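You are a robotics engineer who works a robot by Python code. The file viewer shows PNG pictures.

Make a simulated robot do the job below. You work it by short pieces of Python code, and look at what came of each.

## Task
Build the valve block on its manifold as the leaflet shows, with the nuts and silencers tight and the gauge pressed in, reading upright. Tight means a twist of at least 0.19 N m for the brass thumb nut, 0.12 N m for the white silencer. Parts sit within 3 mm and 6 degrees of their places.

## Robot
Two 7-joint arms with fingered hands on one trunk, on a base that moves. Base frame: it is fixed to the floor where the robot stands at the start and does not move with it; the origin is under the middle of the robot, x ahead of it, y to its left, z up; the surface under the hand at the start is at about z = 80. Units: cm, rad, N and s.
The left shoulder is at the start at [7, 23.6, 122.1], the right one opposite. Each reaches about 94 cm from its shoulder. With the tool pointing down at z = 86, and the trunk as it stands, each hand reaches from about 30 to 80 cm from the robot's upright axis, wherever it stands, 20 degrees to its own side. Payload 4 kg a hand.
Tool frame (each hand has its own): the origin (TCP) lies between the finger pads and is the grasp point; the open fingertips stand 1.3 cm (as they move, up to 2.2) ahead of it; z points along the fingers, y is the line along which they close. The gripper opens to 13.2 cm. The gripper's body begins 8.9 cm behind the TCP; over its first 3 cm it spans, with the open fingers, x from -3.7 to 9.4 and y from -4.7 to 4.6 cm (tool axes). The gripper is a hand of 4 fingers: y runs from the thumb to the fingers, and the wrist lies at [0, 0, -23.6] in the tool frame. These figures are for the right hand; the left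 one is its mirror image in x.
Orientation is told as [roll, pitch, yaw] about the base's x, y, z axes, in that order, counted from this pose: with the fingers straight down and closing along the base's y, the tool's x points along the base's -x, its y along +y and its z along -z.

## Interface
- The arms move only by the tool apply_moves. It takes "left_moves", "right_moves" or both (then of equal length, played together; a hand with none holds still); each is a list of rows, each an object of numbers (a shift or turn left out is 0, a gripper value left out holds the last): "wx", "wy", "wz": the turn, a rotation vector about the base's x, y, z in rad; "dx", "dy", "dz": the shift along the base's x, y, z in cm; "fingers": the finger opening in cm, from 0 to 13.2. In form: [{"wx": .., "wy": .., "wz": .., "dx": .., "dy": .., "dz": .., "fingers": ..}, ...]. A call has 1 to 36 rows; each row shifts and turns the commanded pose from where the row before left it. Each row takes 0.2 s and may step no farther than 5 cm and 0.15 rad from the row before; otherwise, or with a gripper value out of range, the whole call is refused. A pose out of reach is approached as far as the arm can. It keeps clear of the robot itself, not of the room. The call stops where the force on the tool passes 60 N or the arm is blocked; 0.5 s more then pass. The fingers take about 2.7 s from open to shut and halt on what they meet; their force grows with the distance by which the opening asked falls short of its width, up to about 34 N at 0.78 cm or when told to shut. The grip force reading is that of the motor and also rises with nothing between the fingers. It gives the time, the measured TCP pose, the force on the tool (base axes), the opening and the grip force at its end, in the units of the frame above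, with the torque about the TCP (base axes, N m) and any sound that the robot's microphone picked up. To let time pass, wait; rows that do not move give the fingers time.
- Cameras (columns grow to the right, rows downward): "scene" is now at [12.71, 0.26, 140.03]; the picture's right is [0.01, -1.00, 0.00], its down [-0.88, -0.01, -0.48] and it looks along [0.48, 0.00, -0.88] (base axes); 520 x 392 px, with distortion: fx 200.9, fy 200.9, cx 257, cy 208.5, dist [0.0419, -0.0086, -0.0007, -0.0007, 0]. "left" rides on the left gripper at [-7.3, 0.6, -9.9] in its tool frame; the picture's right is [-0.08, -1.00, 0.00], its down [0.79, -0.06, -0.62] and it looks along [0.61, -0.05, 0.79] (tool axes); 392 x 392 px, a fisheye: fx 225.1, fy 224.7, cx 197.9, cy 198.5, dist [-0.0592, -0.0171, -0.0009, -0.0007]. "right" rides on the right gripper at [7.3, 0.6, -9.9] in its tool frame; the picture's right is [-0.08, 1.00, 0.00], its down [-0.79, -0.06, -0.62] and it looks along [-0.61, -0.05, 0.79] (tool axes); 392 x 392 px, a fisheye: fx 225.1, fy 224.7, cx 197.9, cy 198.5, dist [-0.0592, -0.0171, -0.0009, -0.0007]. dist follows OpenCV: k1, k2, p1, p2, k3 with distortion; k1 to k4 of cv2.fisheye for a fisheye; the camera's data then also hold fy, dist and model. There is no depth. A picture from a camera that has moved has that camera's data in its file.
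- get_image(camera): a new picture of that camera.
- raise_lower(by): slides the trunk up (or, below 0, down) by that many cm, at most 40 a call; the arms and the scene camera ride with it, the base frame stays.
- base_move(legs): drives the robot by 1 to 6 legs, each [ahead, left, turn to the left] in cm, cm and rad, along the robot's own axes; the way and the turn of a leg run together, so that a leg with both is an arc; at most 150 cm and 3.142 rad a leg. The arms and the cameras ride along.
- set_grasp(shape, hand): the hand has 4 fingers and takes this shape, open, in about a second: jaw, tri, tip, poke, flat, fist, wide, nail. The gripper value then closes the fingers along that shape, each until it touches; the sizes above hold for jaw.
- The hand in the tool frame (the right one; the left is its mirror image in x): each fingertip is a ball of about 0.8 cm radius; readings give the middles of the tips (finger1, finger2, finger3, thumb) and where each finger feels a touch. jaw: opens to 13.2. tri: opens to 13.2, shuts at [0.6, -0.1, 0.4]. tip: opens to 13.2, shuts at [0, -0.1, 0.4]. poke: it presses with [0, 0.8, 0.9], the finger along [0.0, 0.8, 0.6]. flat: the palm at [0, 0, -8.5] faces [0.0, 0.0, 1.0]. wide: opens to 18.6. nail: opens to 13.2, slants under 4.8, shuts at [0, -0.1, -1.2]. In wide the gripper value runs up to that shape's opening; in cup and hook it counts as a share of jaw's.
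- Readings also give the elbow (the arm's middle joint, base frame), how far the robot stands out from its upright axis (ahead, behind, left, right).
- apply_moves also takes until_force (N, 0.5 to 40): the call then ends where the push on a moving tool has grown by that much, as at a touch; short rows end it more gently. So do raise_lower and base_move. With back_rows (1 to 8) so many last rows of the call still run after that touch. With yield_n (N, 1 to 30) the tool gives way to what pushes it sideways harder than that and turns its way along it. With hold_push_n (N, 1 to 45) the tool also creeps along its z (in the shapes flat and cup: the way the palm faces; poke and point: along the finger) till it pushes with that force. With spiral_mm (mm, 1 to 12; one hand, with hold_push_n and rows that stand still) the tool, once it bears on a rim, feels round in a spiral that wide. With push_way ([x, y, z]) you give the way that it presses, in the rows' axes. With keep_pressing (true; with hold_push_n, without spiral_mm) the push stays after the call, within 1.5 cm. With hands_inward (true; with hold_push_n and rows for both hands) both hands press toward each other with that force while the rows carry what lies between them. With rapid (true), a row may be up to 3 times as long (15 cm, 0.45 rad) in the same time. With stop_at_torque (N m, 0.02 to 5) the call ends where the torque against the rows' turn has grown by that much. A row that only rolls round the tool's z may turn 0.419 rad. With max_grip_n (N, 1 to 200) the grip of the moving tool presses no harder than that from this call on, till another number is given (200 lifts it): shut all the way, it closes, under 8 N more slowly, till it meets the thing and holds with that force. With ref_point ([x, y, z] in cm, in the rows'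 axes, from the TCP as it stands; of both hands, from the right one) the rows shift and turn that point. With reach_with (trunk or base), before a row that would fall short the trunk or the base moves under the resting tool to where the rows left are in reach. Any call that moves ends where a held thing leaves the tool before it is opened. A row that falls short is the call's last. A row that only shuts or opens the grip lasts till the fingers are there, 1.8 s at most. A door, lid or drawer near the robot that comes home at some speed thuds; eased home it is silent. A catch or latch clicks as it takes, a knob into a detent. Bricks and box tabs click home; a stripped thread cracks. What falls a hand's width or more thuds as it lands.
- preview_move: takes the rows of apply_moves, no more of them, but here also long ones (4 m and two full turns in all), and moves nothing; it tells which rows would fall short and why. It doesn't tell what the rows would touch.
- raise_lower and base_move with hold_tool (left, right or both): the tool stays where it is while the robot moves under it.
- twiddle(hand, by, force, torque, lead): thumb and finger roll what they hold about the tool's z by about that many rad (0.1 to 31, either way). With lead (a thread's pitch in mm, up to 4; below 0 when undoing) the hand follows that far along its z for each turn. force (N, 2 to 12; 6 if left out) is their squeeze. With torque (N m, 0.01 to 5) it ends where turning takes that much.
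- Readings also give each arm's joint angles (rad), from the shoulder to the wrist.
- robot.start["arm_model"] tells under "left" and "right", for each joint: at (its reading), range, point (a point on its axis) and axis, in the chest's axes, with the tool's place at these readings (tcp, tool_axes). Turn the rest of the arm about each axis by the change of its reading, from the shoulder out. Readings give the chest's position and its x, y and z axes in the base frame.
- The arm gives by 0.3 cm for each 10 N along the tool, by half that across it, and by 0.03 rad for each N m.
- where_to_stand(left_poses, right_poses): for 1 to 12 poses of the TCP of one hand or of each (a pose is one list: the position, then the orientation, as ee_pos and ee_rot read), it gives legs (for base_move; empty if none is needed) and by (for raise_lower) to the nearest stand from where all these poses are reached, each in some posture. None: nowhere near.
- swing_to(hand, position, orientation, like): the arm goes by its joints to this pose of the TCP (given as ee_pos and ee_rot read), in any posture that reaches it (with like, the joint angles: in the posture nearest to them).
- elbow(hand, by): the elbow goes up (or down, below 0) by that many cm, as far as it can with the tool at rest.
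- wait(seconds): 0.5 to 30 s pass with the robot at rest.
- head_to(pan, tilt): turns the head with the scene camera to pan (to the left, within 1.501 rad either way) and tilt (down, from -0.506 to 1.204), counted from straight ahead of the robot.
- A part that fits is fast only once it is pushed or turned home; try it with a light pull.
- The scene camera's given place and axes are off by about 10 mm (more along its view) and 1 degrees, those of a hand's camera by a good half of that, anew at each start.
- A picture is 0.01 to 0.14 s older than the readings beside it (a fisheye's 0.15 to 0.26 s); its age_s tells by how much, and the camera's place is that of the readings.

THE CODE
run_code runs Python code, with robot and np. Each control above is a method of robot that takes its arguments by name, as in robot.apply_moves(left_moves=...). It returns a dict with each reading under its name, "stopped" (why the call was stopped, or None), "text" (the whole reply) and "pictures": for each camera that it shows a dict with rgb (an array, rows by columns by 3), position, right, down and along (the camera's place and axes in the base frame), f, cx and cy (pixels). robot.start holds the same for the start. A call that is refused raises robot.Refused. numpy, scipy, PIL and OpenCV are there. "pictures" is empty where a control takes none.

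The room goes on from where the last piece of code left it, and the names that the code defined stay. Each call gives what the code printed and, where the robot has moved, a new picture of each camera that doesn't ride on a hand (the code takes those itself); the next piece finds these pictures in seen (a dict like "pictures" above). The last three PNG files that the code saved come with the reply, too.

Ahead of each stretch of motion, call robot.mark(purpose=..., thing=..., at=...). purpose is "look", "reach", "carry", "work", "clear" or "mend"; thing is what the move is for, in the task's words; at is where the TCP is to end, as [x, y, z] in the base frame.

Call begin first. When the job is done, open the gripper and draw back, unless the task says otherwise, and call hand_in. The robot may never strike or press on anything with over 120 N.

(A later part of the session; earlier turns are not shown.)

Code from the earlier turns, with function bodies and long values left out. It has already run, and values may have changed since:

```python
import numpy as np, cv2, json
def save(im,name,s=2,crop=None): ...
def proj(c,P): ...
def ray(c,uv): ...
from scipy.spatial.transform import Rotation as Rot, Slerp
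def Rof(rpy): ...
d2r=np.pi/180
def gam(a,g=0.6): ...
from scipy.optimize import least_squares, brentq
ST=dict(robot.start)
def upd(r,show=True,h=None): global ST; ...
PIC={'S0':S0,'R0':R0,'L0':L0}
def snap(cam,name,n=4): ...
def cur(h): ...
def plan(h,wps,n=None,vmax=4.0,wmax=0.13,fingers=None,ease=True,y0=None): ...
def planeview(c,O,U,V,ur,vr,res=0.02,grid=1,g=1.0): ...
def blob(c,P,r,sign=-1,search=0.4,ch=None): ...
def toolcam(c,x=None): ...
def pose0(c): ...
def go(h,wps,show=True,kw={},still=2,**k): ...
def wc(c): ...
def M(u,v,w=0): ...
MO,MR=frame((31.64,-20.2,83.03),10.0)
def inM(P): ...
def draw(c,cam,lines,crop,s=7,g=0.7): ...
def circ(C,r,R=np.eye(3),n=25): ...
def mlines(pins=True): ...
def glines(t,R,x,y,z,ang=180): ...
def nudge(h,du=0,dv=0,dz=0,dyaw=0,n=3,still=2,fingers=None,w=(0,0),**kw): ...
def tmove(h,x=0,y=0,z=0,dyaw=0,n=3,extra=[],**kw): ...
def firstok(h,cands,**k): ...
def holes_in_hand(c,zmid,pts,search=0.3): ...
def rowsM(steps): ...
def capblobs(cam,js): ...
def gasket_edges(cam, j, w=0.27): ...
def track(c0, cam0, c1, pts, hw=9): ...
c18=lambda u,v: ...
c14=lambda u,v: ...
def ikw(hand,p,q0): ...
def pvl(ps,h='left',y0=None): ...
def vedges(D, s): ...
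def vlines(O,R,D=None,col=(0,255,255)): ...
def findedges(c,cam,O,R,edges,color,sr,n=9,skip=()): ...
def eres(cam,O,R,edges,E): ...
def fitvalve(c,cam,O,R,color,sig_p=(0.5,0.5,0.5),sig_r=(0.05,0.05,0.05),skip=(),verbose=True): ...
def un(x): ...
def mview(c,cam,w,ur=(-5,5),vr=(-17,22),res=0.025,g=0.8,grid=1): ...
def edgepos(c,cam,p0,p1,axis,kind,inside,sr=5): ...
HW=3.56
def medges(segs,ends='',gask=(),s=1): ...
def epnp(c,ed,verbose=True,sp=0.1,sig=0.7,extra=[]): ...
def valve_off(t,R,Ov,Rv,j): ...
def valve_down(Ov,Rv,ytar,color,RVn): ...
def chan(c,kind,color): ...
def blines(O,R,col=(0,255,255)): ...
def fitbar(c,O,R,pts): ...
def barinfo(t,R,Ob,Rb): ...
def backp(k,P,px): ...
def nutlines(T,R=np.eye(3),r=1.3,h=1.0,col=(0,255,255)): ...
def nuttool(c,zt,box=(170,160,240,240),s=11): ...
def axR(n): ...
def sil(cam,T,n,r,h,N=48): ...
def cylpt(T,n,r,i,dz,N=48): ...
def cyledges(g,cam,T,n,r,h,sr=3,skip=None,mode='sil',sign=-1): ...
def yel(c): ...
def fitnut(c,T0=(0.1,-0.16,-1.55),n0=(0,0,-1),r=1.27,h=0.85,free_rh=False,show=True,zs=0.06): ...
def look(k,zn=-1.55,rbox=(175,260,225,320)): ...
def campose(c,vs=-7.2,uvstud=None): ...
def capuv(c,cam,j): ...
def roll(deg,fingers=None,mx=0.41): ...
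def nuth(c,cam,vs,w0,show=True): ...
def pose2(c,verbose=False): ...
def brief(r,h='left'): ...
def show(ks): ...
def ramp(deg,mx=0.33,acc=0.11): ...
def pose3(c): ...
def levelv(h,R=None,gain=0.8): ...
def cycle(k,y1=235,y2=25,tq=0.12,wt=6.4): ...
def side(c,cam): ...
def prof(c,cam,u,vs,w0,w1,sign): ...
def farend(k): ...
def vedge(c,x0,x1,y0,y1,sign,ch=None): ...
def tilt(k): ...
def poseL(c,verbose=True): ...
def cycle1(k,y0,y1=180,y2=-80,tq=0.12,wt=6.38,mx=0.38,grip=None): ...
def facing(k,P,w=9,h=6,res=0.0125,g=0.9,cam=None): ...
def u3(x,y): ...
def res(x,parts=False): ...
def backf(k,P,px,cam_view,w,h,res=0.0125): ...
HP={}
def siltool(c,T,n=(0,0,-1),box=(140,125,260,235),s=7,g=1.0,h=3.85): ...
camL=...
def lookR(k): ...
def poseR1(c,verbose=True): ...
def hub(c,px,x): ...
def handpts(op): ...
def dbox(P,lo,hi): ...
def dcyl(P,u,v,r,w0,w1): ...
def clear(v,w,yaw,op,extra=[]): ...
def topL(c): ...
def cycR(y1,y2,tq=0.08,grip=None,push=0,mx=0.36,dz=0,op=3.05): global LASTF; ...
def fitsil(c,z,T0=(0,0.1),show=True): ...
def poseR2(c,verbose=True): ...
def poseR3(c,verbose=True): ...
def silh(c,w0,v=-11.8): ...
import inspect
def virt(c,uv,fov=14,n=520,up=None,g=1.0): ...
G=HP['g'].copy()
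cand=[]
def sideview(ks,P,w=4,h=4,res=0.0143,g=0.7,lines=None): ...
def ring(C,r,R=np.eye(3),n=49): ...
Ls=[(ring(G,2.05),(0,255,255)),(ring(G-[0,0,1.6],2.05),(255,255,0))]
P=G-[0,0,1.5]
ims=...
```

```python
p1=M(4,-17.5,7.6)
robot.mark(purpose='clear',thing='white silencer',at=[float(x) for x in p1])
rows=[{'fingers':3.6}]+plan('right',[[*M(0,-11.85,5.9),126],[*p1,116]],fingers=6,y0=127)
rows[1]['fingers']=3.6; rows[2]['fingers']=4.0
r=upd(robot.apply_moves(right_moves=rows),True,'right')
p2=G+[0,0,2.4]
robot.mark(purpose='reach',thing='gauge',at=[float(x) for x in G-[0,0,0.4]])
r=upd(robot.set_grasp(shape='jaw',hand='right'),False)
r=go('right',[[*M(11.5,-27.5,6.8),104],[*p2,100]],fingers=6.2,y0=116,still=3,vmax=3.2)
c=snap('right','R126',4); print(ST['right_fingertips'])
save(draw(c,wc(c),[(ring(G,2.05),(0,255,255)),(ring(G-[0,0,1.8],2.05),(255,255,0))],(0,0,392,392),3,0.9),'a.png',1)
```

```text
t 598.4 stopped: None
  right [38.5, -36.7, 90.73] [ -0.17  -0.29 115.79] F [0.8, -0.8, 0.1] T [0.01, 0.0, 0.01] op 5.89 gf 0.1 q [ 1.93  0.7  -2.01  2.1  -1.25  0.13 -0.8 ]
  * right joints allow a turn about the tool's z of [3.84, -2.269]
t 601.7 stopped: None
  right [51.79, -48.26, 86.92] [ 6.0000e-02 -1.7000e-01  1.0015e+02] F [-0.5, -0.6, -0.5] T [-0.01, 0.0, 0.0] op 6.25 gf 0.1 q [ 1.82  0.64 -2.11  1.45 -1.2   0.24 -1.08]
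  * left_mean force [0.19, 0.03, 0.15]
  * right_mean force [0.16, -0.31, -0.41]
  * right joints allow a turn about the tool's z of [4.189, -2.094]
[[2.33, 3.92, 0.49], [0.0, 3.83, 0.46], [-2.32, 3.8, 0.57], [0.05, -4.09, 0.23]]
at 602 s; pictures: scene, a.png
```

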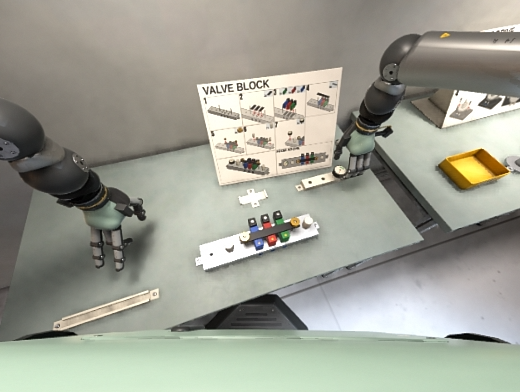

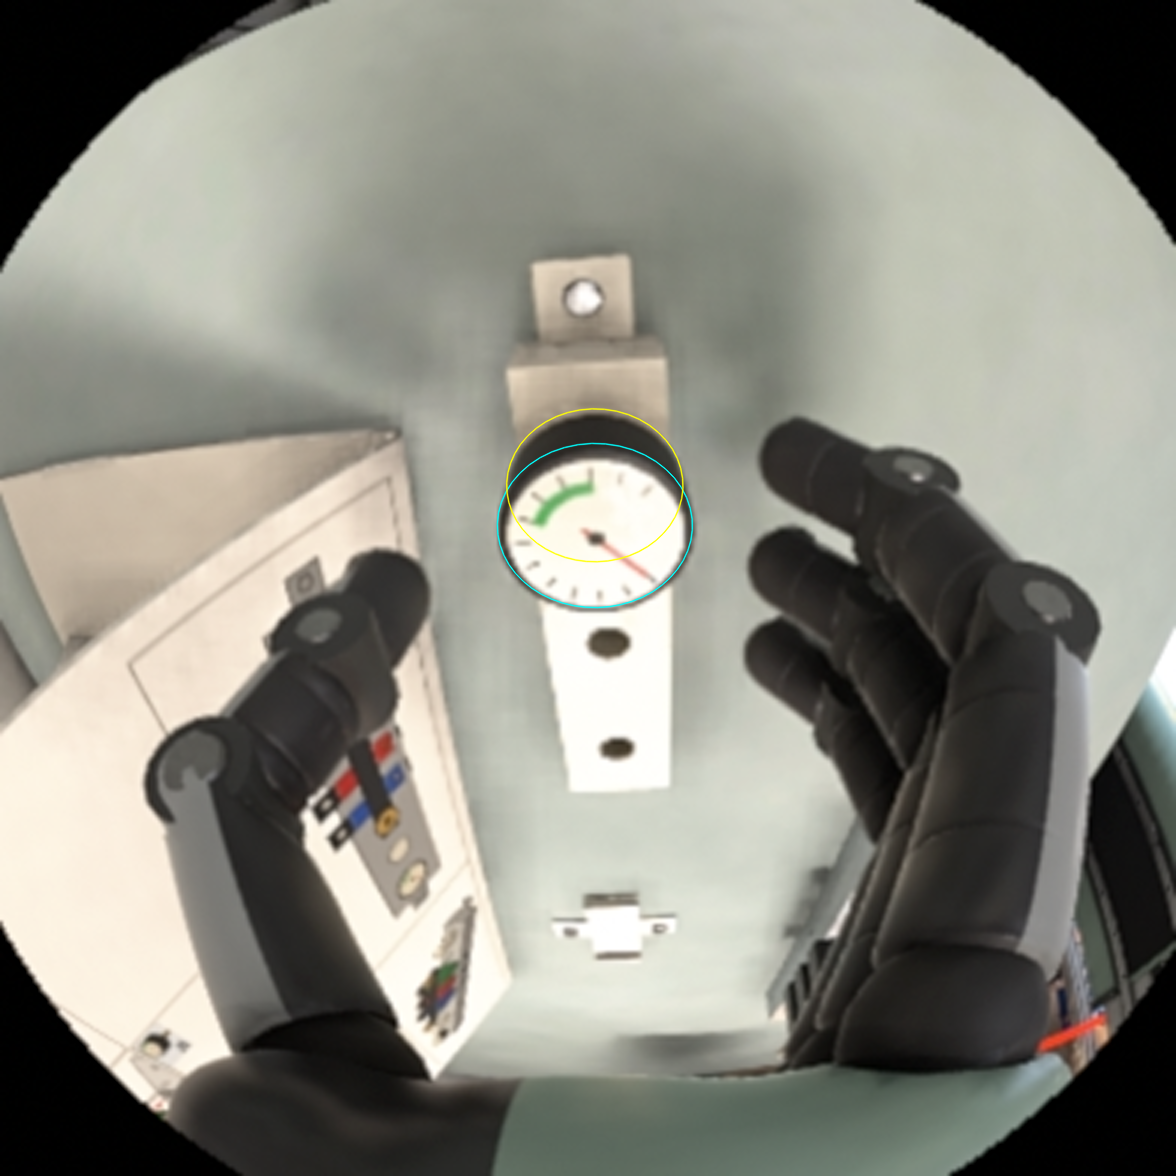

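```python
from scipy.special import erf
DP=dict(rw=1.88,t0=1.375,t1=1.71,tw=0.035,g0=1.1,g1=1.375,hub=0.18,nw=0.05,n0=-0.38,n1=1.52)
def dialT(x,y,s,p=DP):
    """x right, y up on the dial; returns weights (black, green, red)"""
    st=lambda d:0.5*(1+erf(d/(s*1.414))); r=np.hypot(x,y); a=np.arctan2(x,y)/d2r
    k=np.clip(np.round(a/22.5),-6,6)*22.5*d2r; al=x*np.sin(k)+y*np.cos(k); ac=x*np.cos(k)-y*np.sin(k)
    tick=(st(ac+p['tw'])-st(ac-p['tw']))*(st(al-p['t0'])-st(al-p['t1']))
    gr=(st(r-p['g0'])-st(r-p['g1']))*(st((a-20.5)*d2r*1.24)-st((a-92)*d2r*1.24))
    k=-135*d2r; al=x*np.sin(k)+y*np.cos(k); ac=x*np.cos(k)-y*np.sin(k)
    nd=(st(ac+p['nw'])-st(ac-p['nw']))*(st(al-p['n0'])-st(al-p['n1'])); hub=1-st(r-p['hub'])
    return np.maximum(np.maximum(tick*(1-nd),st(r-p['rw'])),hub),gr,nd*(1-hub)
def fitdial(c,cam,C0,R0,p=DP,fix=None,verbose=True,prior=(3,3,3,1,1,1)):
    """R0 columns: dial right, dial up, dial normal"""
    x=np.zeros(7); x[6]=0.8; img=c['rgb'].astype(float)
    for it,blur in enumerate((2.0,1.0,0,0)):
        im=cv2.GaussianBlur(img,(0,0),blur) if blur else img
        C=C0+x[:3]; R=R0@Rot.from_rotvec(x[3:6]).as_matrix()
        uv=proj(cam,ring(C,p['rw']+0.06,R)); m=np.zeros((392,392),np.uint8); cv2.fillPoly(m,[np.round(uv*16).astype(np.int32)],1,8,4)
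        vv,uu=np.nonzero(m); D=ray(cam,np.c_[uu,vv]); Y=im[vv,uu]; pxs=np.linalg.norm(C-cam['position'])/225
        def res(x):
            C=C0+x[:3]; R=R0@Rot.from_rotvec(x[3:6]).as_matrix(); P=cam['position']+D*(((C-cam['position'])@R[:,2])/(D@R[:,2]))[:,None]; Q=(P-C)@R
            b,g,rd=dialT(Q[:,0],Q[:,1],pxs*np.hypot(x[6],blur),p); A=np.c_[np.ones_like(b),b,g,rd,Q[:,0]*(1-b),Q[:,1]*(1-b)]
            e=(A@np.linalg.lstsq(A,Y,rcond=None)[0]-Y).ravel()/8
            return np.r_[e,x[:6]/np.array(prior)]
        s=least_squares(res,x,loss='soft_l1',x_scale=[.05,.05,.05,.02,.02,.02,.2]); x=s.x
    C=C0+x[:3]; R=R0@Rot.from_rotvec(x[3:6]).as_matrix()
    if verbose: print('  dial d',x[:3].round(2),'rot',(x[3:6]/d2r).round(1),'blur',x[6].round(2),'rms',(np.sqrt(np.mean(s.fun**2))*8).round(1))
    return C,R,s.cost
RD=np.c_[-MR[:,1],MR[:,0],[0,0,1.]]
for k in['R113','R114','R115','R126','R102','R2']:
    print(k); C,R,_=fitdial(PIC[k],wc(PIC[k]),G,RD); print('     ',inM(C).round(2), 'dist',np.linalg.norm(C-wc(PIC[k])['position']).round(2))
Rt=PIC['R126']['Rt']; C,R,_=fitdial(PIC['R126'],wc(PIC['R126']),G,RD,prior=(3,3,3,1e-4,1e-4,1)); t,Rr=pose0(PIC['R126']); print('in tool',(Rr.T@(C-t)).round(2),t-PIC['R126']['tcp'])
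```

```text
R113
  dial d [-0.16  0.1  -0.09] rot [ 0.2 -0.3  0. ] blur 0.77 rms 6.1
      [[ 14.91 -30.89   1.59]] dist 13.5
R114
  dial d [-0.06 -0.   -0.05] rot [ 0.3 -0.2 -0.1] blur 0.75 rms 6.1
      [[ 14.99 -31.01   1.64]] dist 10.83
R115
  dial d [-0.09  0.04 -0.09] rot [ 0.1 -0.5 -0. ] blur 0.77 rms 7.1
      [[ 14.97 -30.96   1.59]] dist 10.78
R126
  dial d [-0.05  0.26 -0.12] rot [ 0.3  0.2 -0. ] blur 0.86 rms 8.3
      [[ 15.05 -30.76   1.56]] dist 14.37
R102
  dial d [ 0.22  0.13 -0.22] rot [ 0.6 -0.4 -0.2] blur 0.75 rms 7.4
      [[ 15.29 -30.93   1.46]] dist 25.26
R2
  dial d [ 0.16  0.11 -0.21] rot [ 0.3 -0.7 -0.2] blur 0.75 rms 6.8
      [[ 15.23 -30.94   1.48]] dist 25.23
  dial d [-0.05  0.25 -0.1 ] rot [0. 0. 0.] blur 0.86 rms 8.3
in tool [-0.26  0.07  2.23] [-0.00011761  0.10448961 -0.07969163]
at 602 s; pictures: none, as the robot has not moved
```

```python
SC=0.992; DP={k:v*SC for k,v in DP.items()}
def dialtool(c,T0,R0=None,**k):
    R0=Rof([0,0,100*d2r]).T@RD if R0 is None else R0
    C,R,_=fitdial(c,toolcam(c),np.array(T0,float),R0,DP,**k); return C,R
T,Rg=dialtool(c,(-0.2,0.07,2.13)); print(T.round(2))
p,Rc=cur('right'); tgt=p+Rc@(T-[0,0,-0.45])
r=go('right',[[*tgt,100]],fingers=5.2,y0=100,still=3,vmax=1.0,kw=dict(until_force=6))
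c=snap('right','R127',4); T,Rg=dialtool(c,(0,0,-0.45)); print('in tool',T.round(2),ST['right_fingertips'])
save(draw(c,toolcam(c),[(ring(T,2.04,Rg),(0,255,255)),(ring(T-1.8*Rg[:,2],2.04,Rg),(255,255,0))],(60,60,340,340),4,0.9),'a.png',1)
```

```text
dial d [-0.01  0.01  0.02] rot [ 0.3  0.  -0.2] blur 0.86 rms 8.3
[-0.21  0.08  2.15]
t 603.5 stopped: None
  right [51.61, -48.18, 84.42] [ 6.000e-02 -1.700e-01  9.969e+01] F [0.2, -0.2, -0.4] T [0.01, -0.03, 0.04] op 5.14 gf 0.0 q [ 1.77  0.63 -2.11  1.44 -1.17  0.22 -1.07]
  * left_mean force [0.03, 0.4, 0.08]
  * right_mean force [0.16, 0.09, -0.25]
  * right joints allow a turn about the tool's z of [4.189, -2.094]
  dial d [0.08 0.03 0.01] rot [-0.1 -0.1  0.3] blur 0.91 rms 13.0
in tool [ 0.08  0.03 -0.44] [[2.33, 3.38, 0.52], [-0.06, 3.37, 0.5], [-2.3, 3.4, 0.51], [-0.01, -3.53, 0.42]]
at 604 s; pictures: scene, a.png
```

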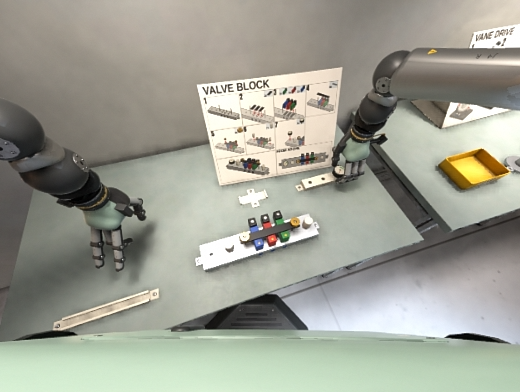

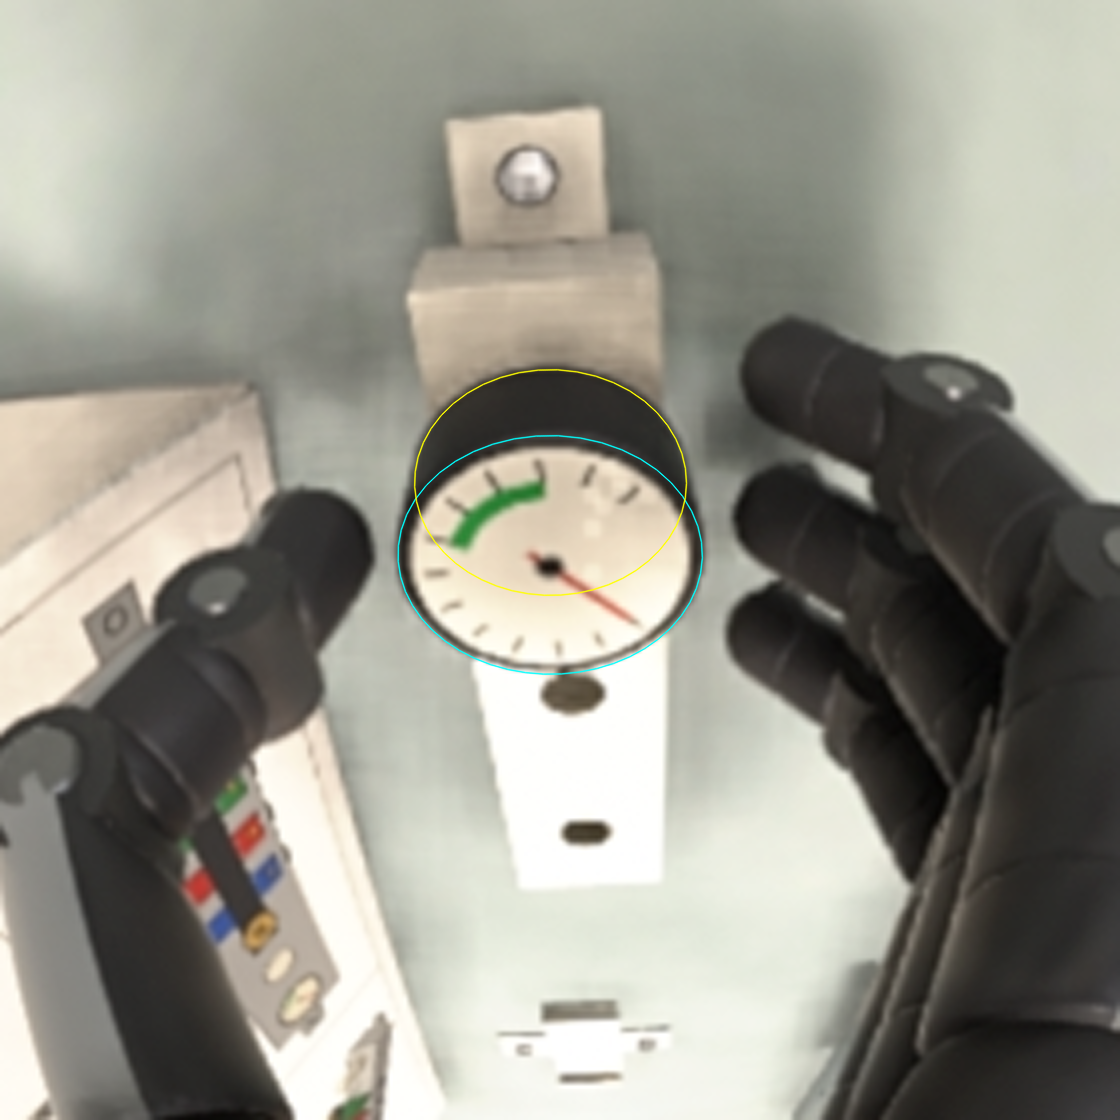

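```python
r=upd(robot.apply_moves(right_moves=[{'fingers':0.0},{'fingers':0.0},{'fingers':0.0}],max_grip_n=18),True,'right')
print(ST['right_fingertips'],r.get('right_touch'))
c=snap('right','R128',4); T,Rg=dialtool(c,T); print('in tool',T.round(2))
save(draw(c,toolcam(c),[(ring(T,2.04,Rg),(0,255,255)),(ring(T-1.8*Rg[:,2],2.04,Rg),(255,255,0))],(60,60,340,340),4,0.8),'a.png',1)
```

```text
t 605.2 stopped: None
  right [51.6, -48.19, 84.43] [ 6.000e-02 -1.700e-01  9.969e+01] F [-1.0, 0.0, 0.5] T [-0.04, 0.02, 0.01] op 3.11 gf 0.2 q [ 1.77  0.63 -2.11  1.44 -1.17  0.22 -1.07]
  * left_mean force [-0.09, -0.05, 0.08]
  * right_mean force [0.14, 0.18, -0.01]
  * right_touch [[1.77, 1.13, 0.59], None, [-1.5, 1.0, 0.61], [0.0, -2.24, 0.37]]
  * right joints allow a turn about the tool's z of [4.189, -2.094]
[[2.35, 1.47, 0.6], [0.03, 2.78, 0.46], [-2.27, 1.39, 0.56], [0.09, -3.11, 0.3]] [[1.77, 1.13, 0.59], None, [-1.5, 1.0, 0.61], [0.0, -2.24, 0.37]]
  dial d [-0.01  0.    0.02] rot [-0.3 -0.   0.7] blur 0.98 rms 11.3
in tool [ 0.07  0.03 -0.42]
at 605 s; pictures: scene, a.png
```

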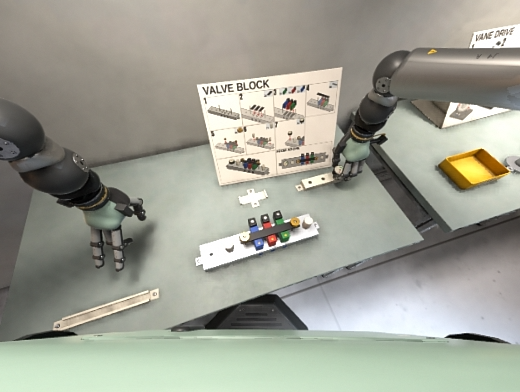

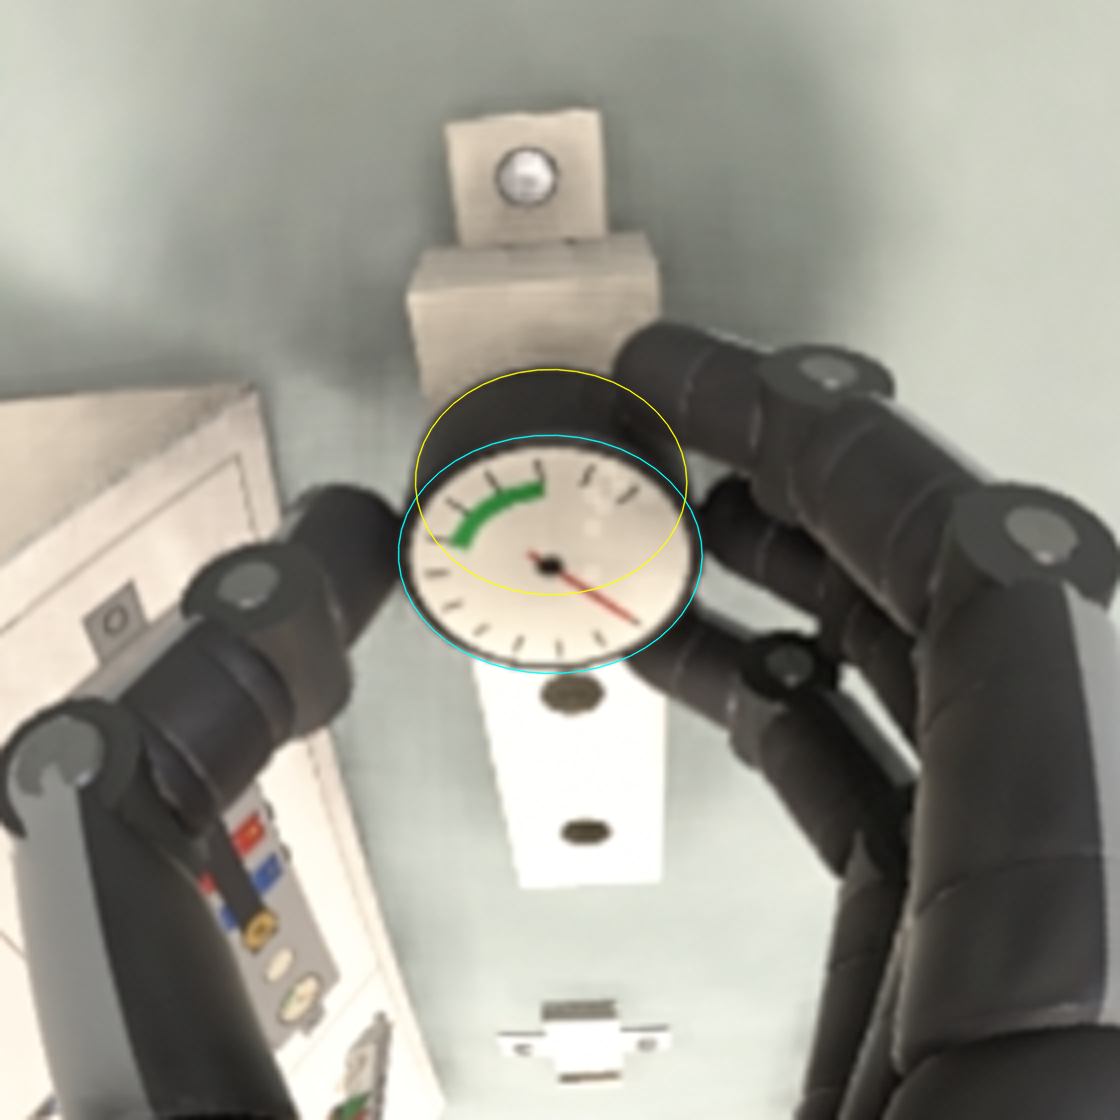

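```python
r=upd(robot.apply_moves(right_moves=[{'fingers':0.0}]*3),True,'right')
print(ST['right_fingertips'],r.get('right_touch'))
c=snap('right','R129',4); T,Rg=dialtool(c,T); print('in tool',T.round(2))
```

```text
t 606.3 stopped: None
  right [51.63, -48.18, 84.4] [ 0.17 -0.17 99.69] F [-0.6, 0.2, 1.1] T [-0.04, -0.02, 0.02] op 2.82 gf 13.4 q [ 1.77  0.63 -2.11  1.44 -1.17  0.22 -1.07]
  * left_mean force [-0.06, -0.5, -0.12]
  * right_mean force [-0.27, 0.22, 0.29]
  * right_touch [[1.76, 1.26, 0.49], [0.09, 1.95, 0.55], [-1.81, 0.64, 0.51], [0.15, -2.15, 0.38]]
  * right joints allow a turn about the tool's z of [4.189, -2.094]
[[2.3, 1.51, 0.5], [-0.02, 2.57, 0.43], [-2.36, 0.75, 0.54], [0.0, -2.87, 0.25]] [[1.76, 1.26, 0.49], [0.09, 1.95, 0.55], [-1.81, 0.64, 0.51], [0.15, -2.15, 0.38]]
  dial d [ 0.11 -0.04 -0.02] rot [ 0.7  1.  -3.1] blur 0.91 rms 12.6
in tool [ 0.18 -0.01 -0.43]
at 606 s; pictures: scene
```

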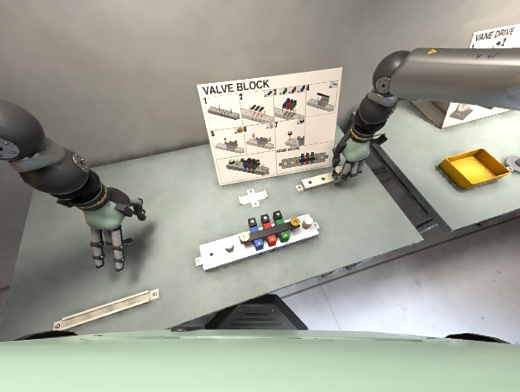

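```python
r=upd(robot.wait(seconds=0.8),True,'right')
print(ST['right_fingertips'],r.get('right_touch'))
c=snap('right','R130',4); T,Rg=dialtool(c,T); print('in tool',T.round(2))
save(draw(c,toolcam(c),[(ring(T,2.04,Rg),(0,255,255))],(60,60,340,340),4,0.8),'a.png',1)
```

```text
t 607.1 stopped: None
  right [51.62, -48.18, 84.4] [ 6.000e-02 -1.700e-01  9.969e+01] F [0.5, -0.6, 0.4] T [0.01, -0.01, 0.0] op 2.81 gf 12.7 q [ 1.77  0.63 -2.11  1.44 -1.17  0.22 -1.07]
  * left_mean force [-0.37, -0.33, 0.1]
  * right_mean force [-0.03, 0.18, 0.0]
  * right_touch [[1.87, 1.28, 0.5], [0.11, 1.97, 0.51], [-1.74, 0.63, 0.64], [0.12, -2.16, 0.33]]
[[2.3, 1.51, 0.5], [-0.02, 2.57, 0.43], [-2.36, 0.75, 0.54], [0.0, -2.87, 0.25]] [[1.87, 1.28, 0.5], [0.11, 1.97, 0.51], [-1.74, 0.63, 0.64], [0.12, -2.16, 0.33]]
  dial d [-0.01  0.    0.01] rot [ 0.7  0.9 -3. ] blur 0.9 rms 12.5
in tool [ 0.17 -0.   -0.42]
at 607 s; pictures: scene, a.png
```

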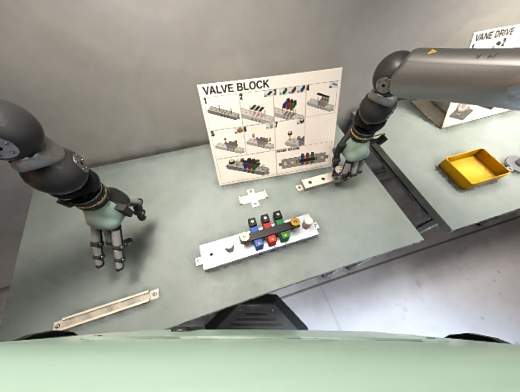

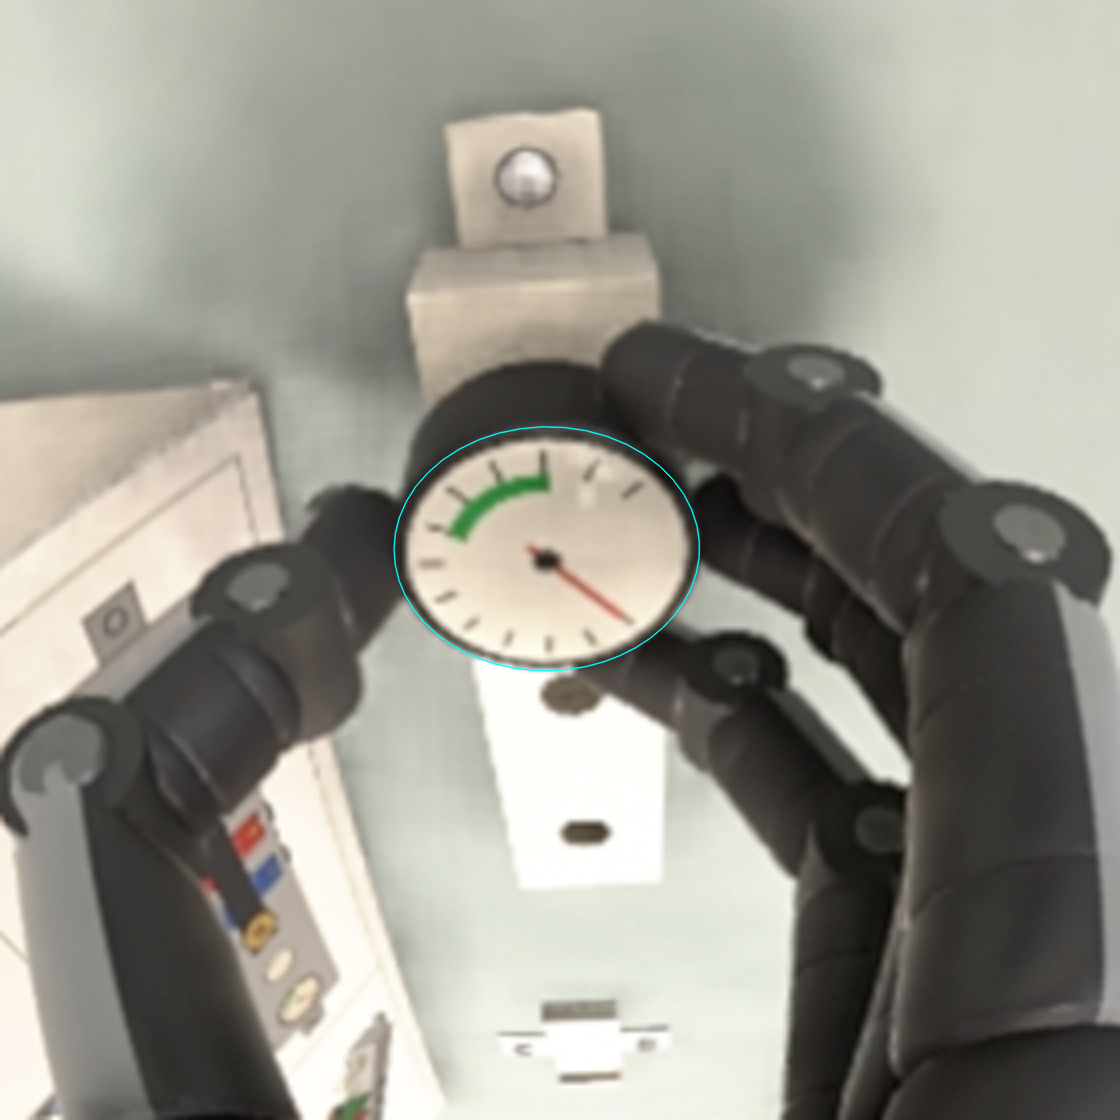

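```python
H=M(0,17.07,0)
def gpose(T,Rg,top):
    Rt=RD@Rg.T; yaw=np.arctan2(-Rt[1,0],-Rt[0,0])/d2r; tv=Rot.from_matrix(Rof([0,0,yaw*d2r]).T@Rt).as_rotvec()
    return [*(np.array(top)-Rt@T),yaw,tv]
print(np.round(Rof([0,0,100*d2r]),2))
wp=gpose(T,Rg,H+[0,0,7.6]); print(np.round(wp[:4],2),wp[4]/d2r)
robot.mark(purpose='carry',thing='gauge',at=[float(x) for x in gpose(T,Rg,H+[0,0,2.7])[:3]])
p,_=cur('right')
rows=[{'dz':0.3},{'dz':0.6},{'dz':0.9},{'dz':1.0}]
r=upd(robot.apply_moves(right_moves=rows),True,'right'); print(r.get('right_touch'))
if not r['stopped'] and ST['right_gripper_force']>8 and abs(ST['right_wrist_force'][2])<4:
    wps=[[*M(14.6,-28.5,6.4),100],[*M(12.5,-13,7.6),101],[*M(10,5,7.8),102],[*M(4,15,7.5),103,wp[4]],wp]
    if firstok('right',[wps],y0=100):
        r=go('right',wps,y0=100,still=3); print(r.get('right_touch'))
c=snap('right','R131',4); cl=snap('left','L131',6); T,Rg=dialtool(c,T); print('in tool',T.round(2))
save(draw(c,wc(c),[(ring(H,0.38),(0,255,255))],(0,0,392,392),3,0.9),'a.png',1)
save(gam(cl['rgb'],0.9),'b.png',8,(135,215,255,345))
```

```text
[[ 0.17 -0.98  0.  ]
 [-0.98 -0.17  0.  ]
 [ 0.    0.   -1.  ]]
[ 28.5   -3.25  90.2  103.01] [-0.76049203  0.89986256  0.00597219]
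t 608.4 stopped: None
  right [51.68, -47.98, 87.18] [ 6.000e-02 -1.700e-01  9.969e+01] F [-0.6, -0.9, -1.0] T [0.02, -0.02, 0.01] op 2.73 gf 18.0 q [ 1.82  0.64 -2.1   1.46 -1.22  0.24 -1.07]
  * right_touch [[1.85, 1.2, 0.48], [0.14, 2.06, 0.52], [-1.82, 0.58, 0.66], [0.17, -2.04, 0.32]]
  * right joints allow a turn about the tool's z of [4.189, -2.094]
[[1.85, 1.2, 0.48], [0.14, 2.06, 0.52], [-1.82, 0.58, 0.66], [0.17, -2.04, 0.32]]
0 ok 17
t 612.7 stopped: None
  right [28.34, -3.55, 90.21] [  0.8    0.97 103.25] F [-0.6, 0.2, -0.8] T [-0.02, 0.04, 0.01] op 2.71 gf 12.7 q [ 1.85 -0.23 -1.77  1.89 -1.25  0.19  0.18]
  * left_mean force [0.02, -0.04, 0.02]
  * right_mean force [-0.12, -0.02, -0.68]
  * right_touch [[1.86, 1.2, 0.47], [0.14, 2.04, 0.47], [-1.82, 0.64, 0.61], [0.14, -2.09, 0.38]]
  * right joints allow a turn about the tool's z of [2.793, -2.793]
[[1.86, 1.2, 0.47], [0.14, 2.04, 0.47], [-1.82, 0.64, 0.61], [0.14, -2.09, 0.38]]
  dial d [-0.53 -0.17  0.44] rot [13.9 21.9 13.1] blur 0.69 rms 27.9
in tool [-0.36 -0.18  0.01]
at 613 s; pictures: scene, a.png, b.png
```

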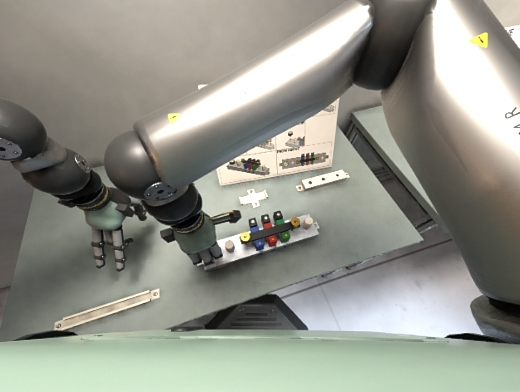

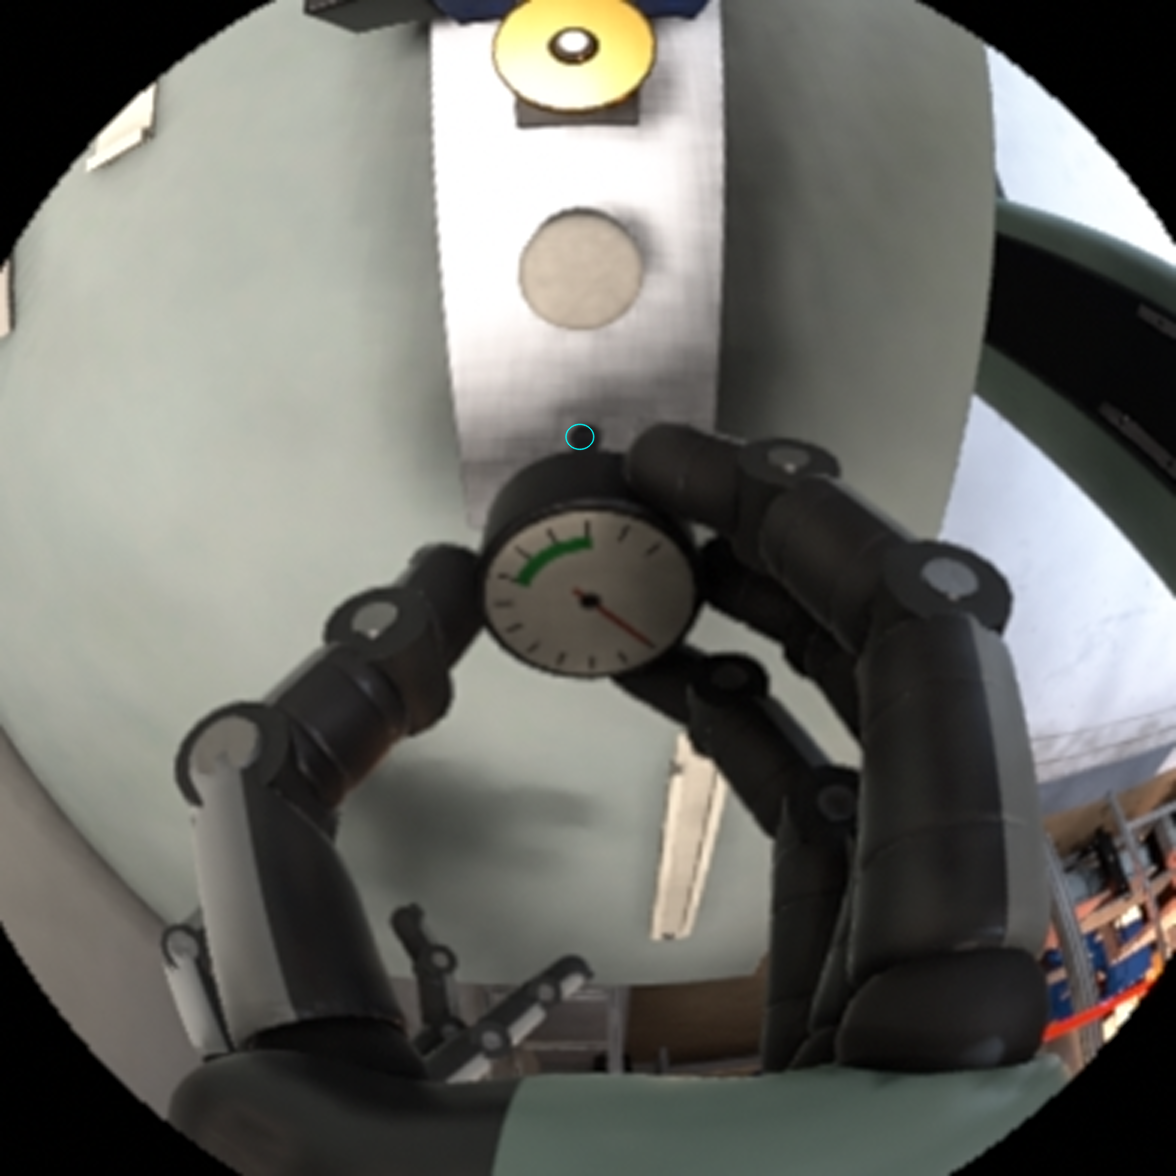

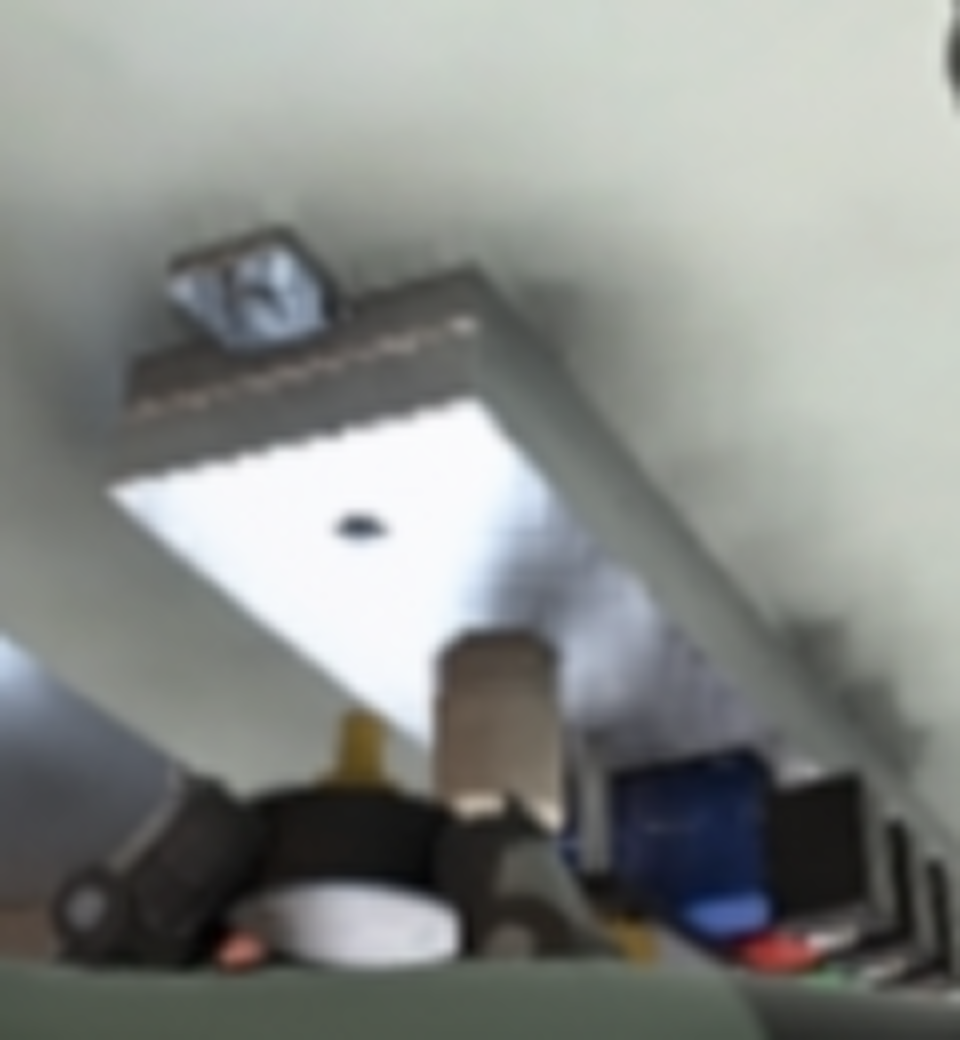

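```python
src=inspect.getsource(fitdial).replace("prior=(3,3,3,1,1,1)):","prior=(3,3,3,1,1,1),mg=0.06,blurs=(2.0,1.0,0,0),sg=8):").replace("enumerate((2.0,1.0,0,0))","enumerate(blurs)").replace("p['rw']+0.06","p['rw']+mg").replace(".ravel()/8",".ravel()/sg").replace("**2))*8)","**2))*sg)")
exec(src)
for k in['R130','R131']:
    for mg in(0.0,-0.1):
        T,Rg=dialtool(PIC[k],(0.17,0,-0.42),blurs=(0,0,0),mg=mg,sg=5); print(k,mg,T.round(2))
T,Rg=dialtool(c,(0.17,0,-0.42),blurs=(0,0,0),mg=0.0,sg=5)
def poseG(c,verbose=True,hole=True):
    cam0=wc(c); ex=[]
    if hole:
        uv,Q,sc=blob(cam0,H,0.38,-1,0.35); print('hole',inM(Q).round(2),round(float(sc),1))
        if sc>5: ex.append((H,uv,0.4))
    P=M(0,7.12,6.5)
    if proj(cam0,P)[0][1]>8:
        uv,Q,sc=blob(cam0,P,0.25,1,0.35,ch=(-0.5,0,1.5)); print('stud',inM(Q).round(2),round(float(sc),1))
        if sc>10: ex.append((P,uv,0.8))
    ed=[((HW,6,0),(HW,17.5,0),'m',(0,12,0)),((-HW,6,0),(-HW,15,0),'m',(0,12,0))]
    return epnp(c,ed,verbose,extra=ex)
t,R,cam=poseG(c)
top=t+R@T; Rw=R@Rg; print('top',inM(top).round(2),'rot vs upright',(Rot.from_matrix(RD.T@Rw).as_rotvec()/d2r).round(1))
def glines(top,Rw,L=4.3,rs=0.35): 
    n=Rw[:,2]; return [(ring(top,2.04,Rw),(0,255,255)),(ring(top-1.8*n,2.04,Rw),(0,255,255)),(ring(top-L*n,rs,Rw),(255,0,0)),(np.array([top,top-L*n]),(255,0,0))]
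ML=[(np.array([M(HW,5,0),M(HW,10,0),M(HW,15,0),M(HW,19.8,0),M(0,19.8,0),M(-HW,19.8,0),M(-HW,15,0),M(-HW,10,0),M(-HW,5,0)]),(0,255,0)),(ring(H,0.38),(0,255,0)),(ring(M(0,11.72,3.8),1.2),(0,255,0))]
save(draw(c,cam,glines(top,Rw)+ML,(130,0,260,240),6,0.7),'a.png',1)
print(type(camL), {k:np.round(camL[k],3) for k in('position','along')}, wc(cl)['position'].round(3), wc(cl)['along'].round(3))
save(draw(cl,camL,glines(top,Rw)+ML,(140,240,230,345),11,0.8),'b.png',1)
```

```text
dial d [ 0.01 -0.   -0.  ] rot [ 0.7  0.7 -3. ] blur 0.89 rms 11.6
R130 0.0 [ 0.18 -0.   -0.42]
  dial d [ 0.04 -0.   -0.04] rot [ 1.   0.1 -3.2] blur 0.88 rms 11.3
R130 -0.1 [ 0.21 -0.   -0.46]
  dial d [-0.13 -0.03  0.17] rot [-0.   1.  -2.5] blur 0.89 rms 9.4
R131 0.0 [ 0.04 -0.03 -0.25]
  dial d [ 0.06 -0.01 -0.08] rot [ 2.  -1.6 -3.2] blur 0.78 rms 8.9
R131 -0.1 [ 0.23 -0.01 -0.5 ]
  dial d [-0.13 -0.03  0.17] rot [-0.   1.  -2.5] blur 0.89 rms 9.4
hole [[-0.14 16.99  0.  ]] 13.7
stud [[-0.19  7.22  6.5 ]] 57.0
epnp d [0.15 0.04 0.02] [ 0.   -0.04 -0.13] [(0, 0.1), (1, 0.2)]
top [[-0.06 17.07  7.46]] rot vs upright [-0.8  0.1  0.9]
<class 'dict'> {'position': array([38.31 , 22.085, 99.407]), 'along': array([-0.165, -0.591, -0.79 ])} [38.249 22.311 99.362] [-0.166 -0.591 -0.79 ]
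at 613 s; pictures: a.png, b.png
```

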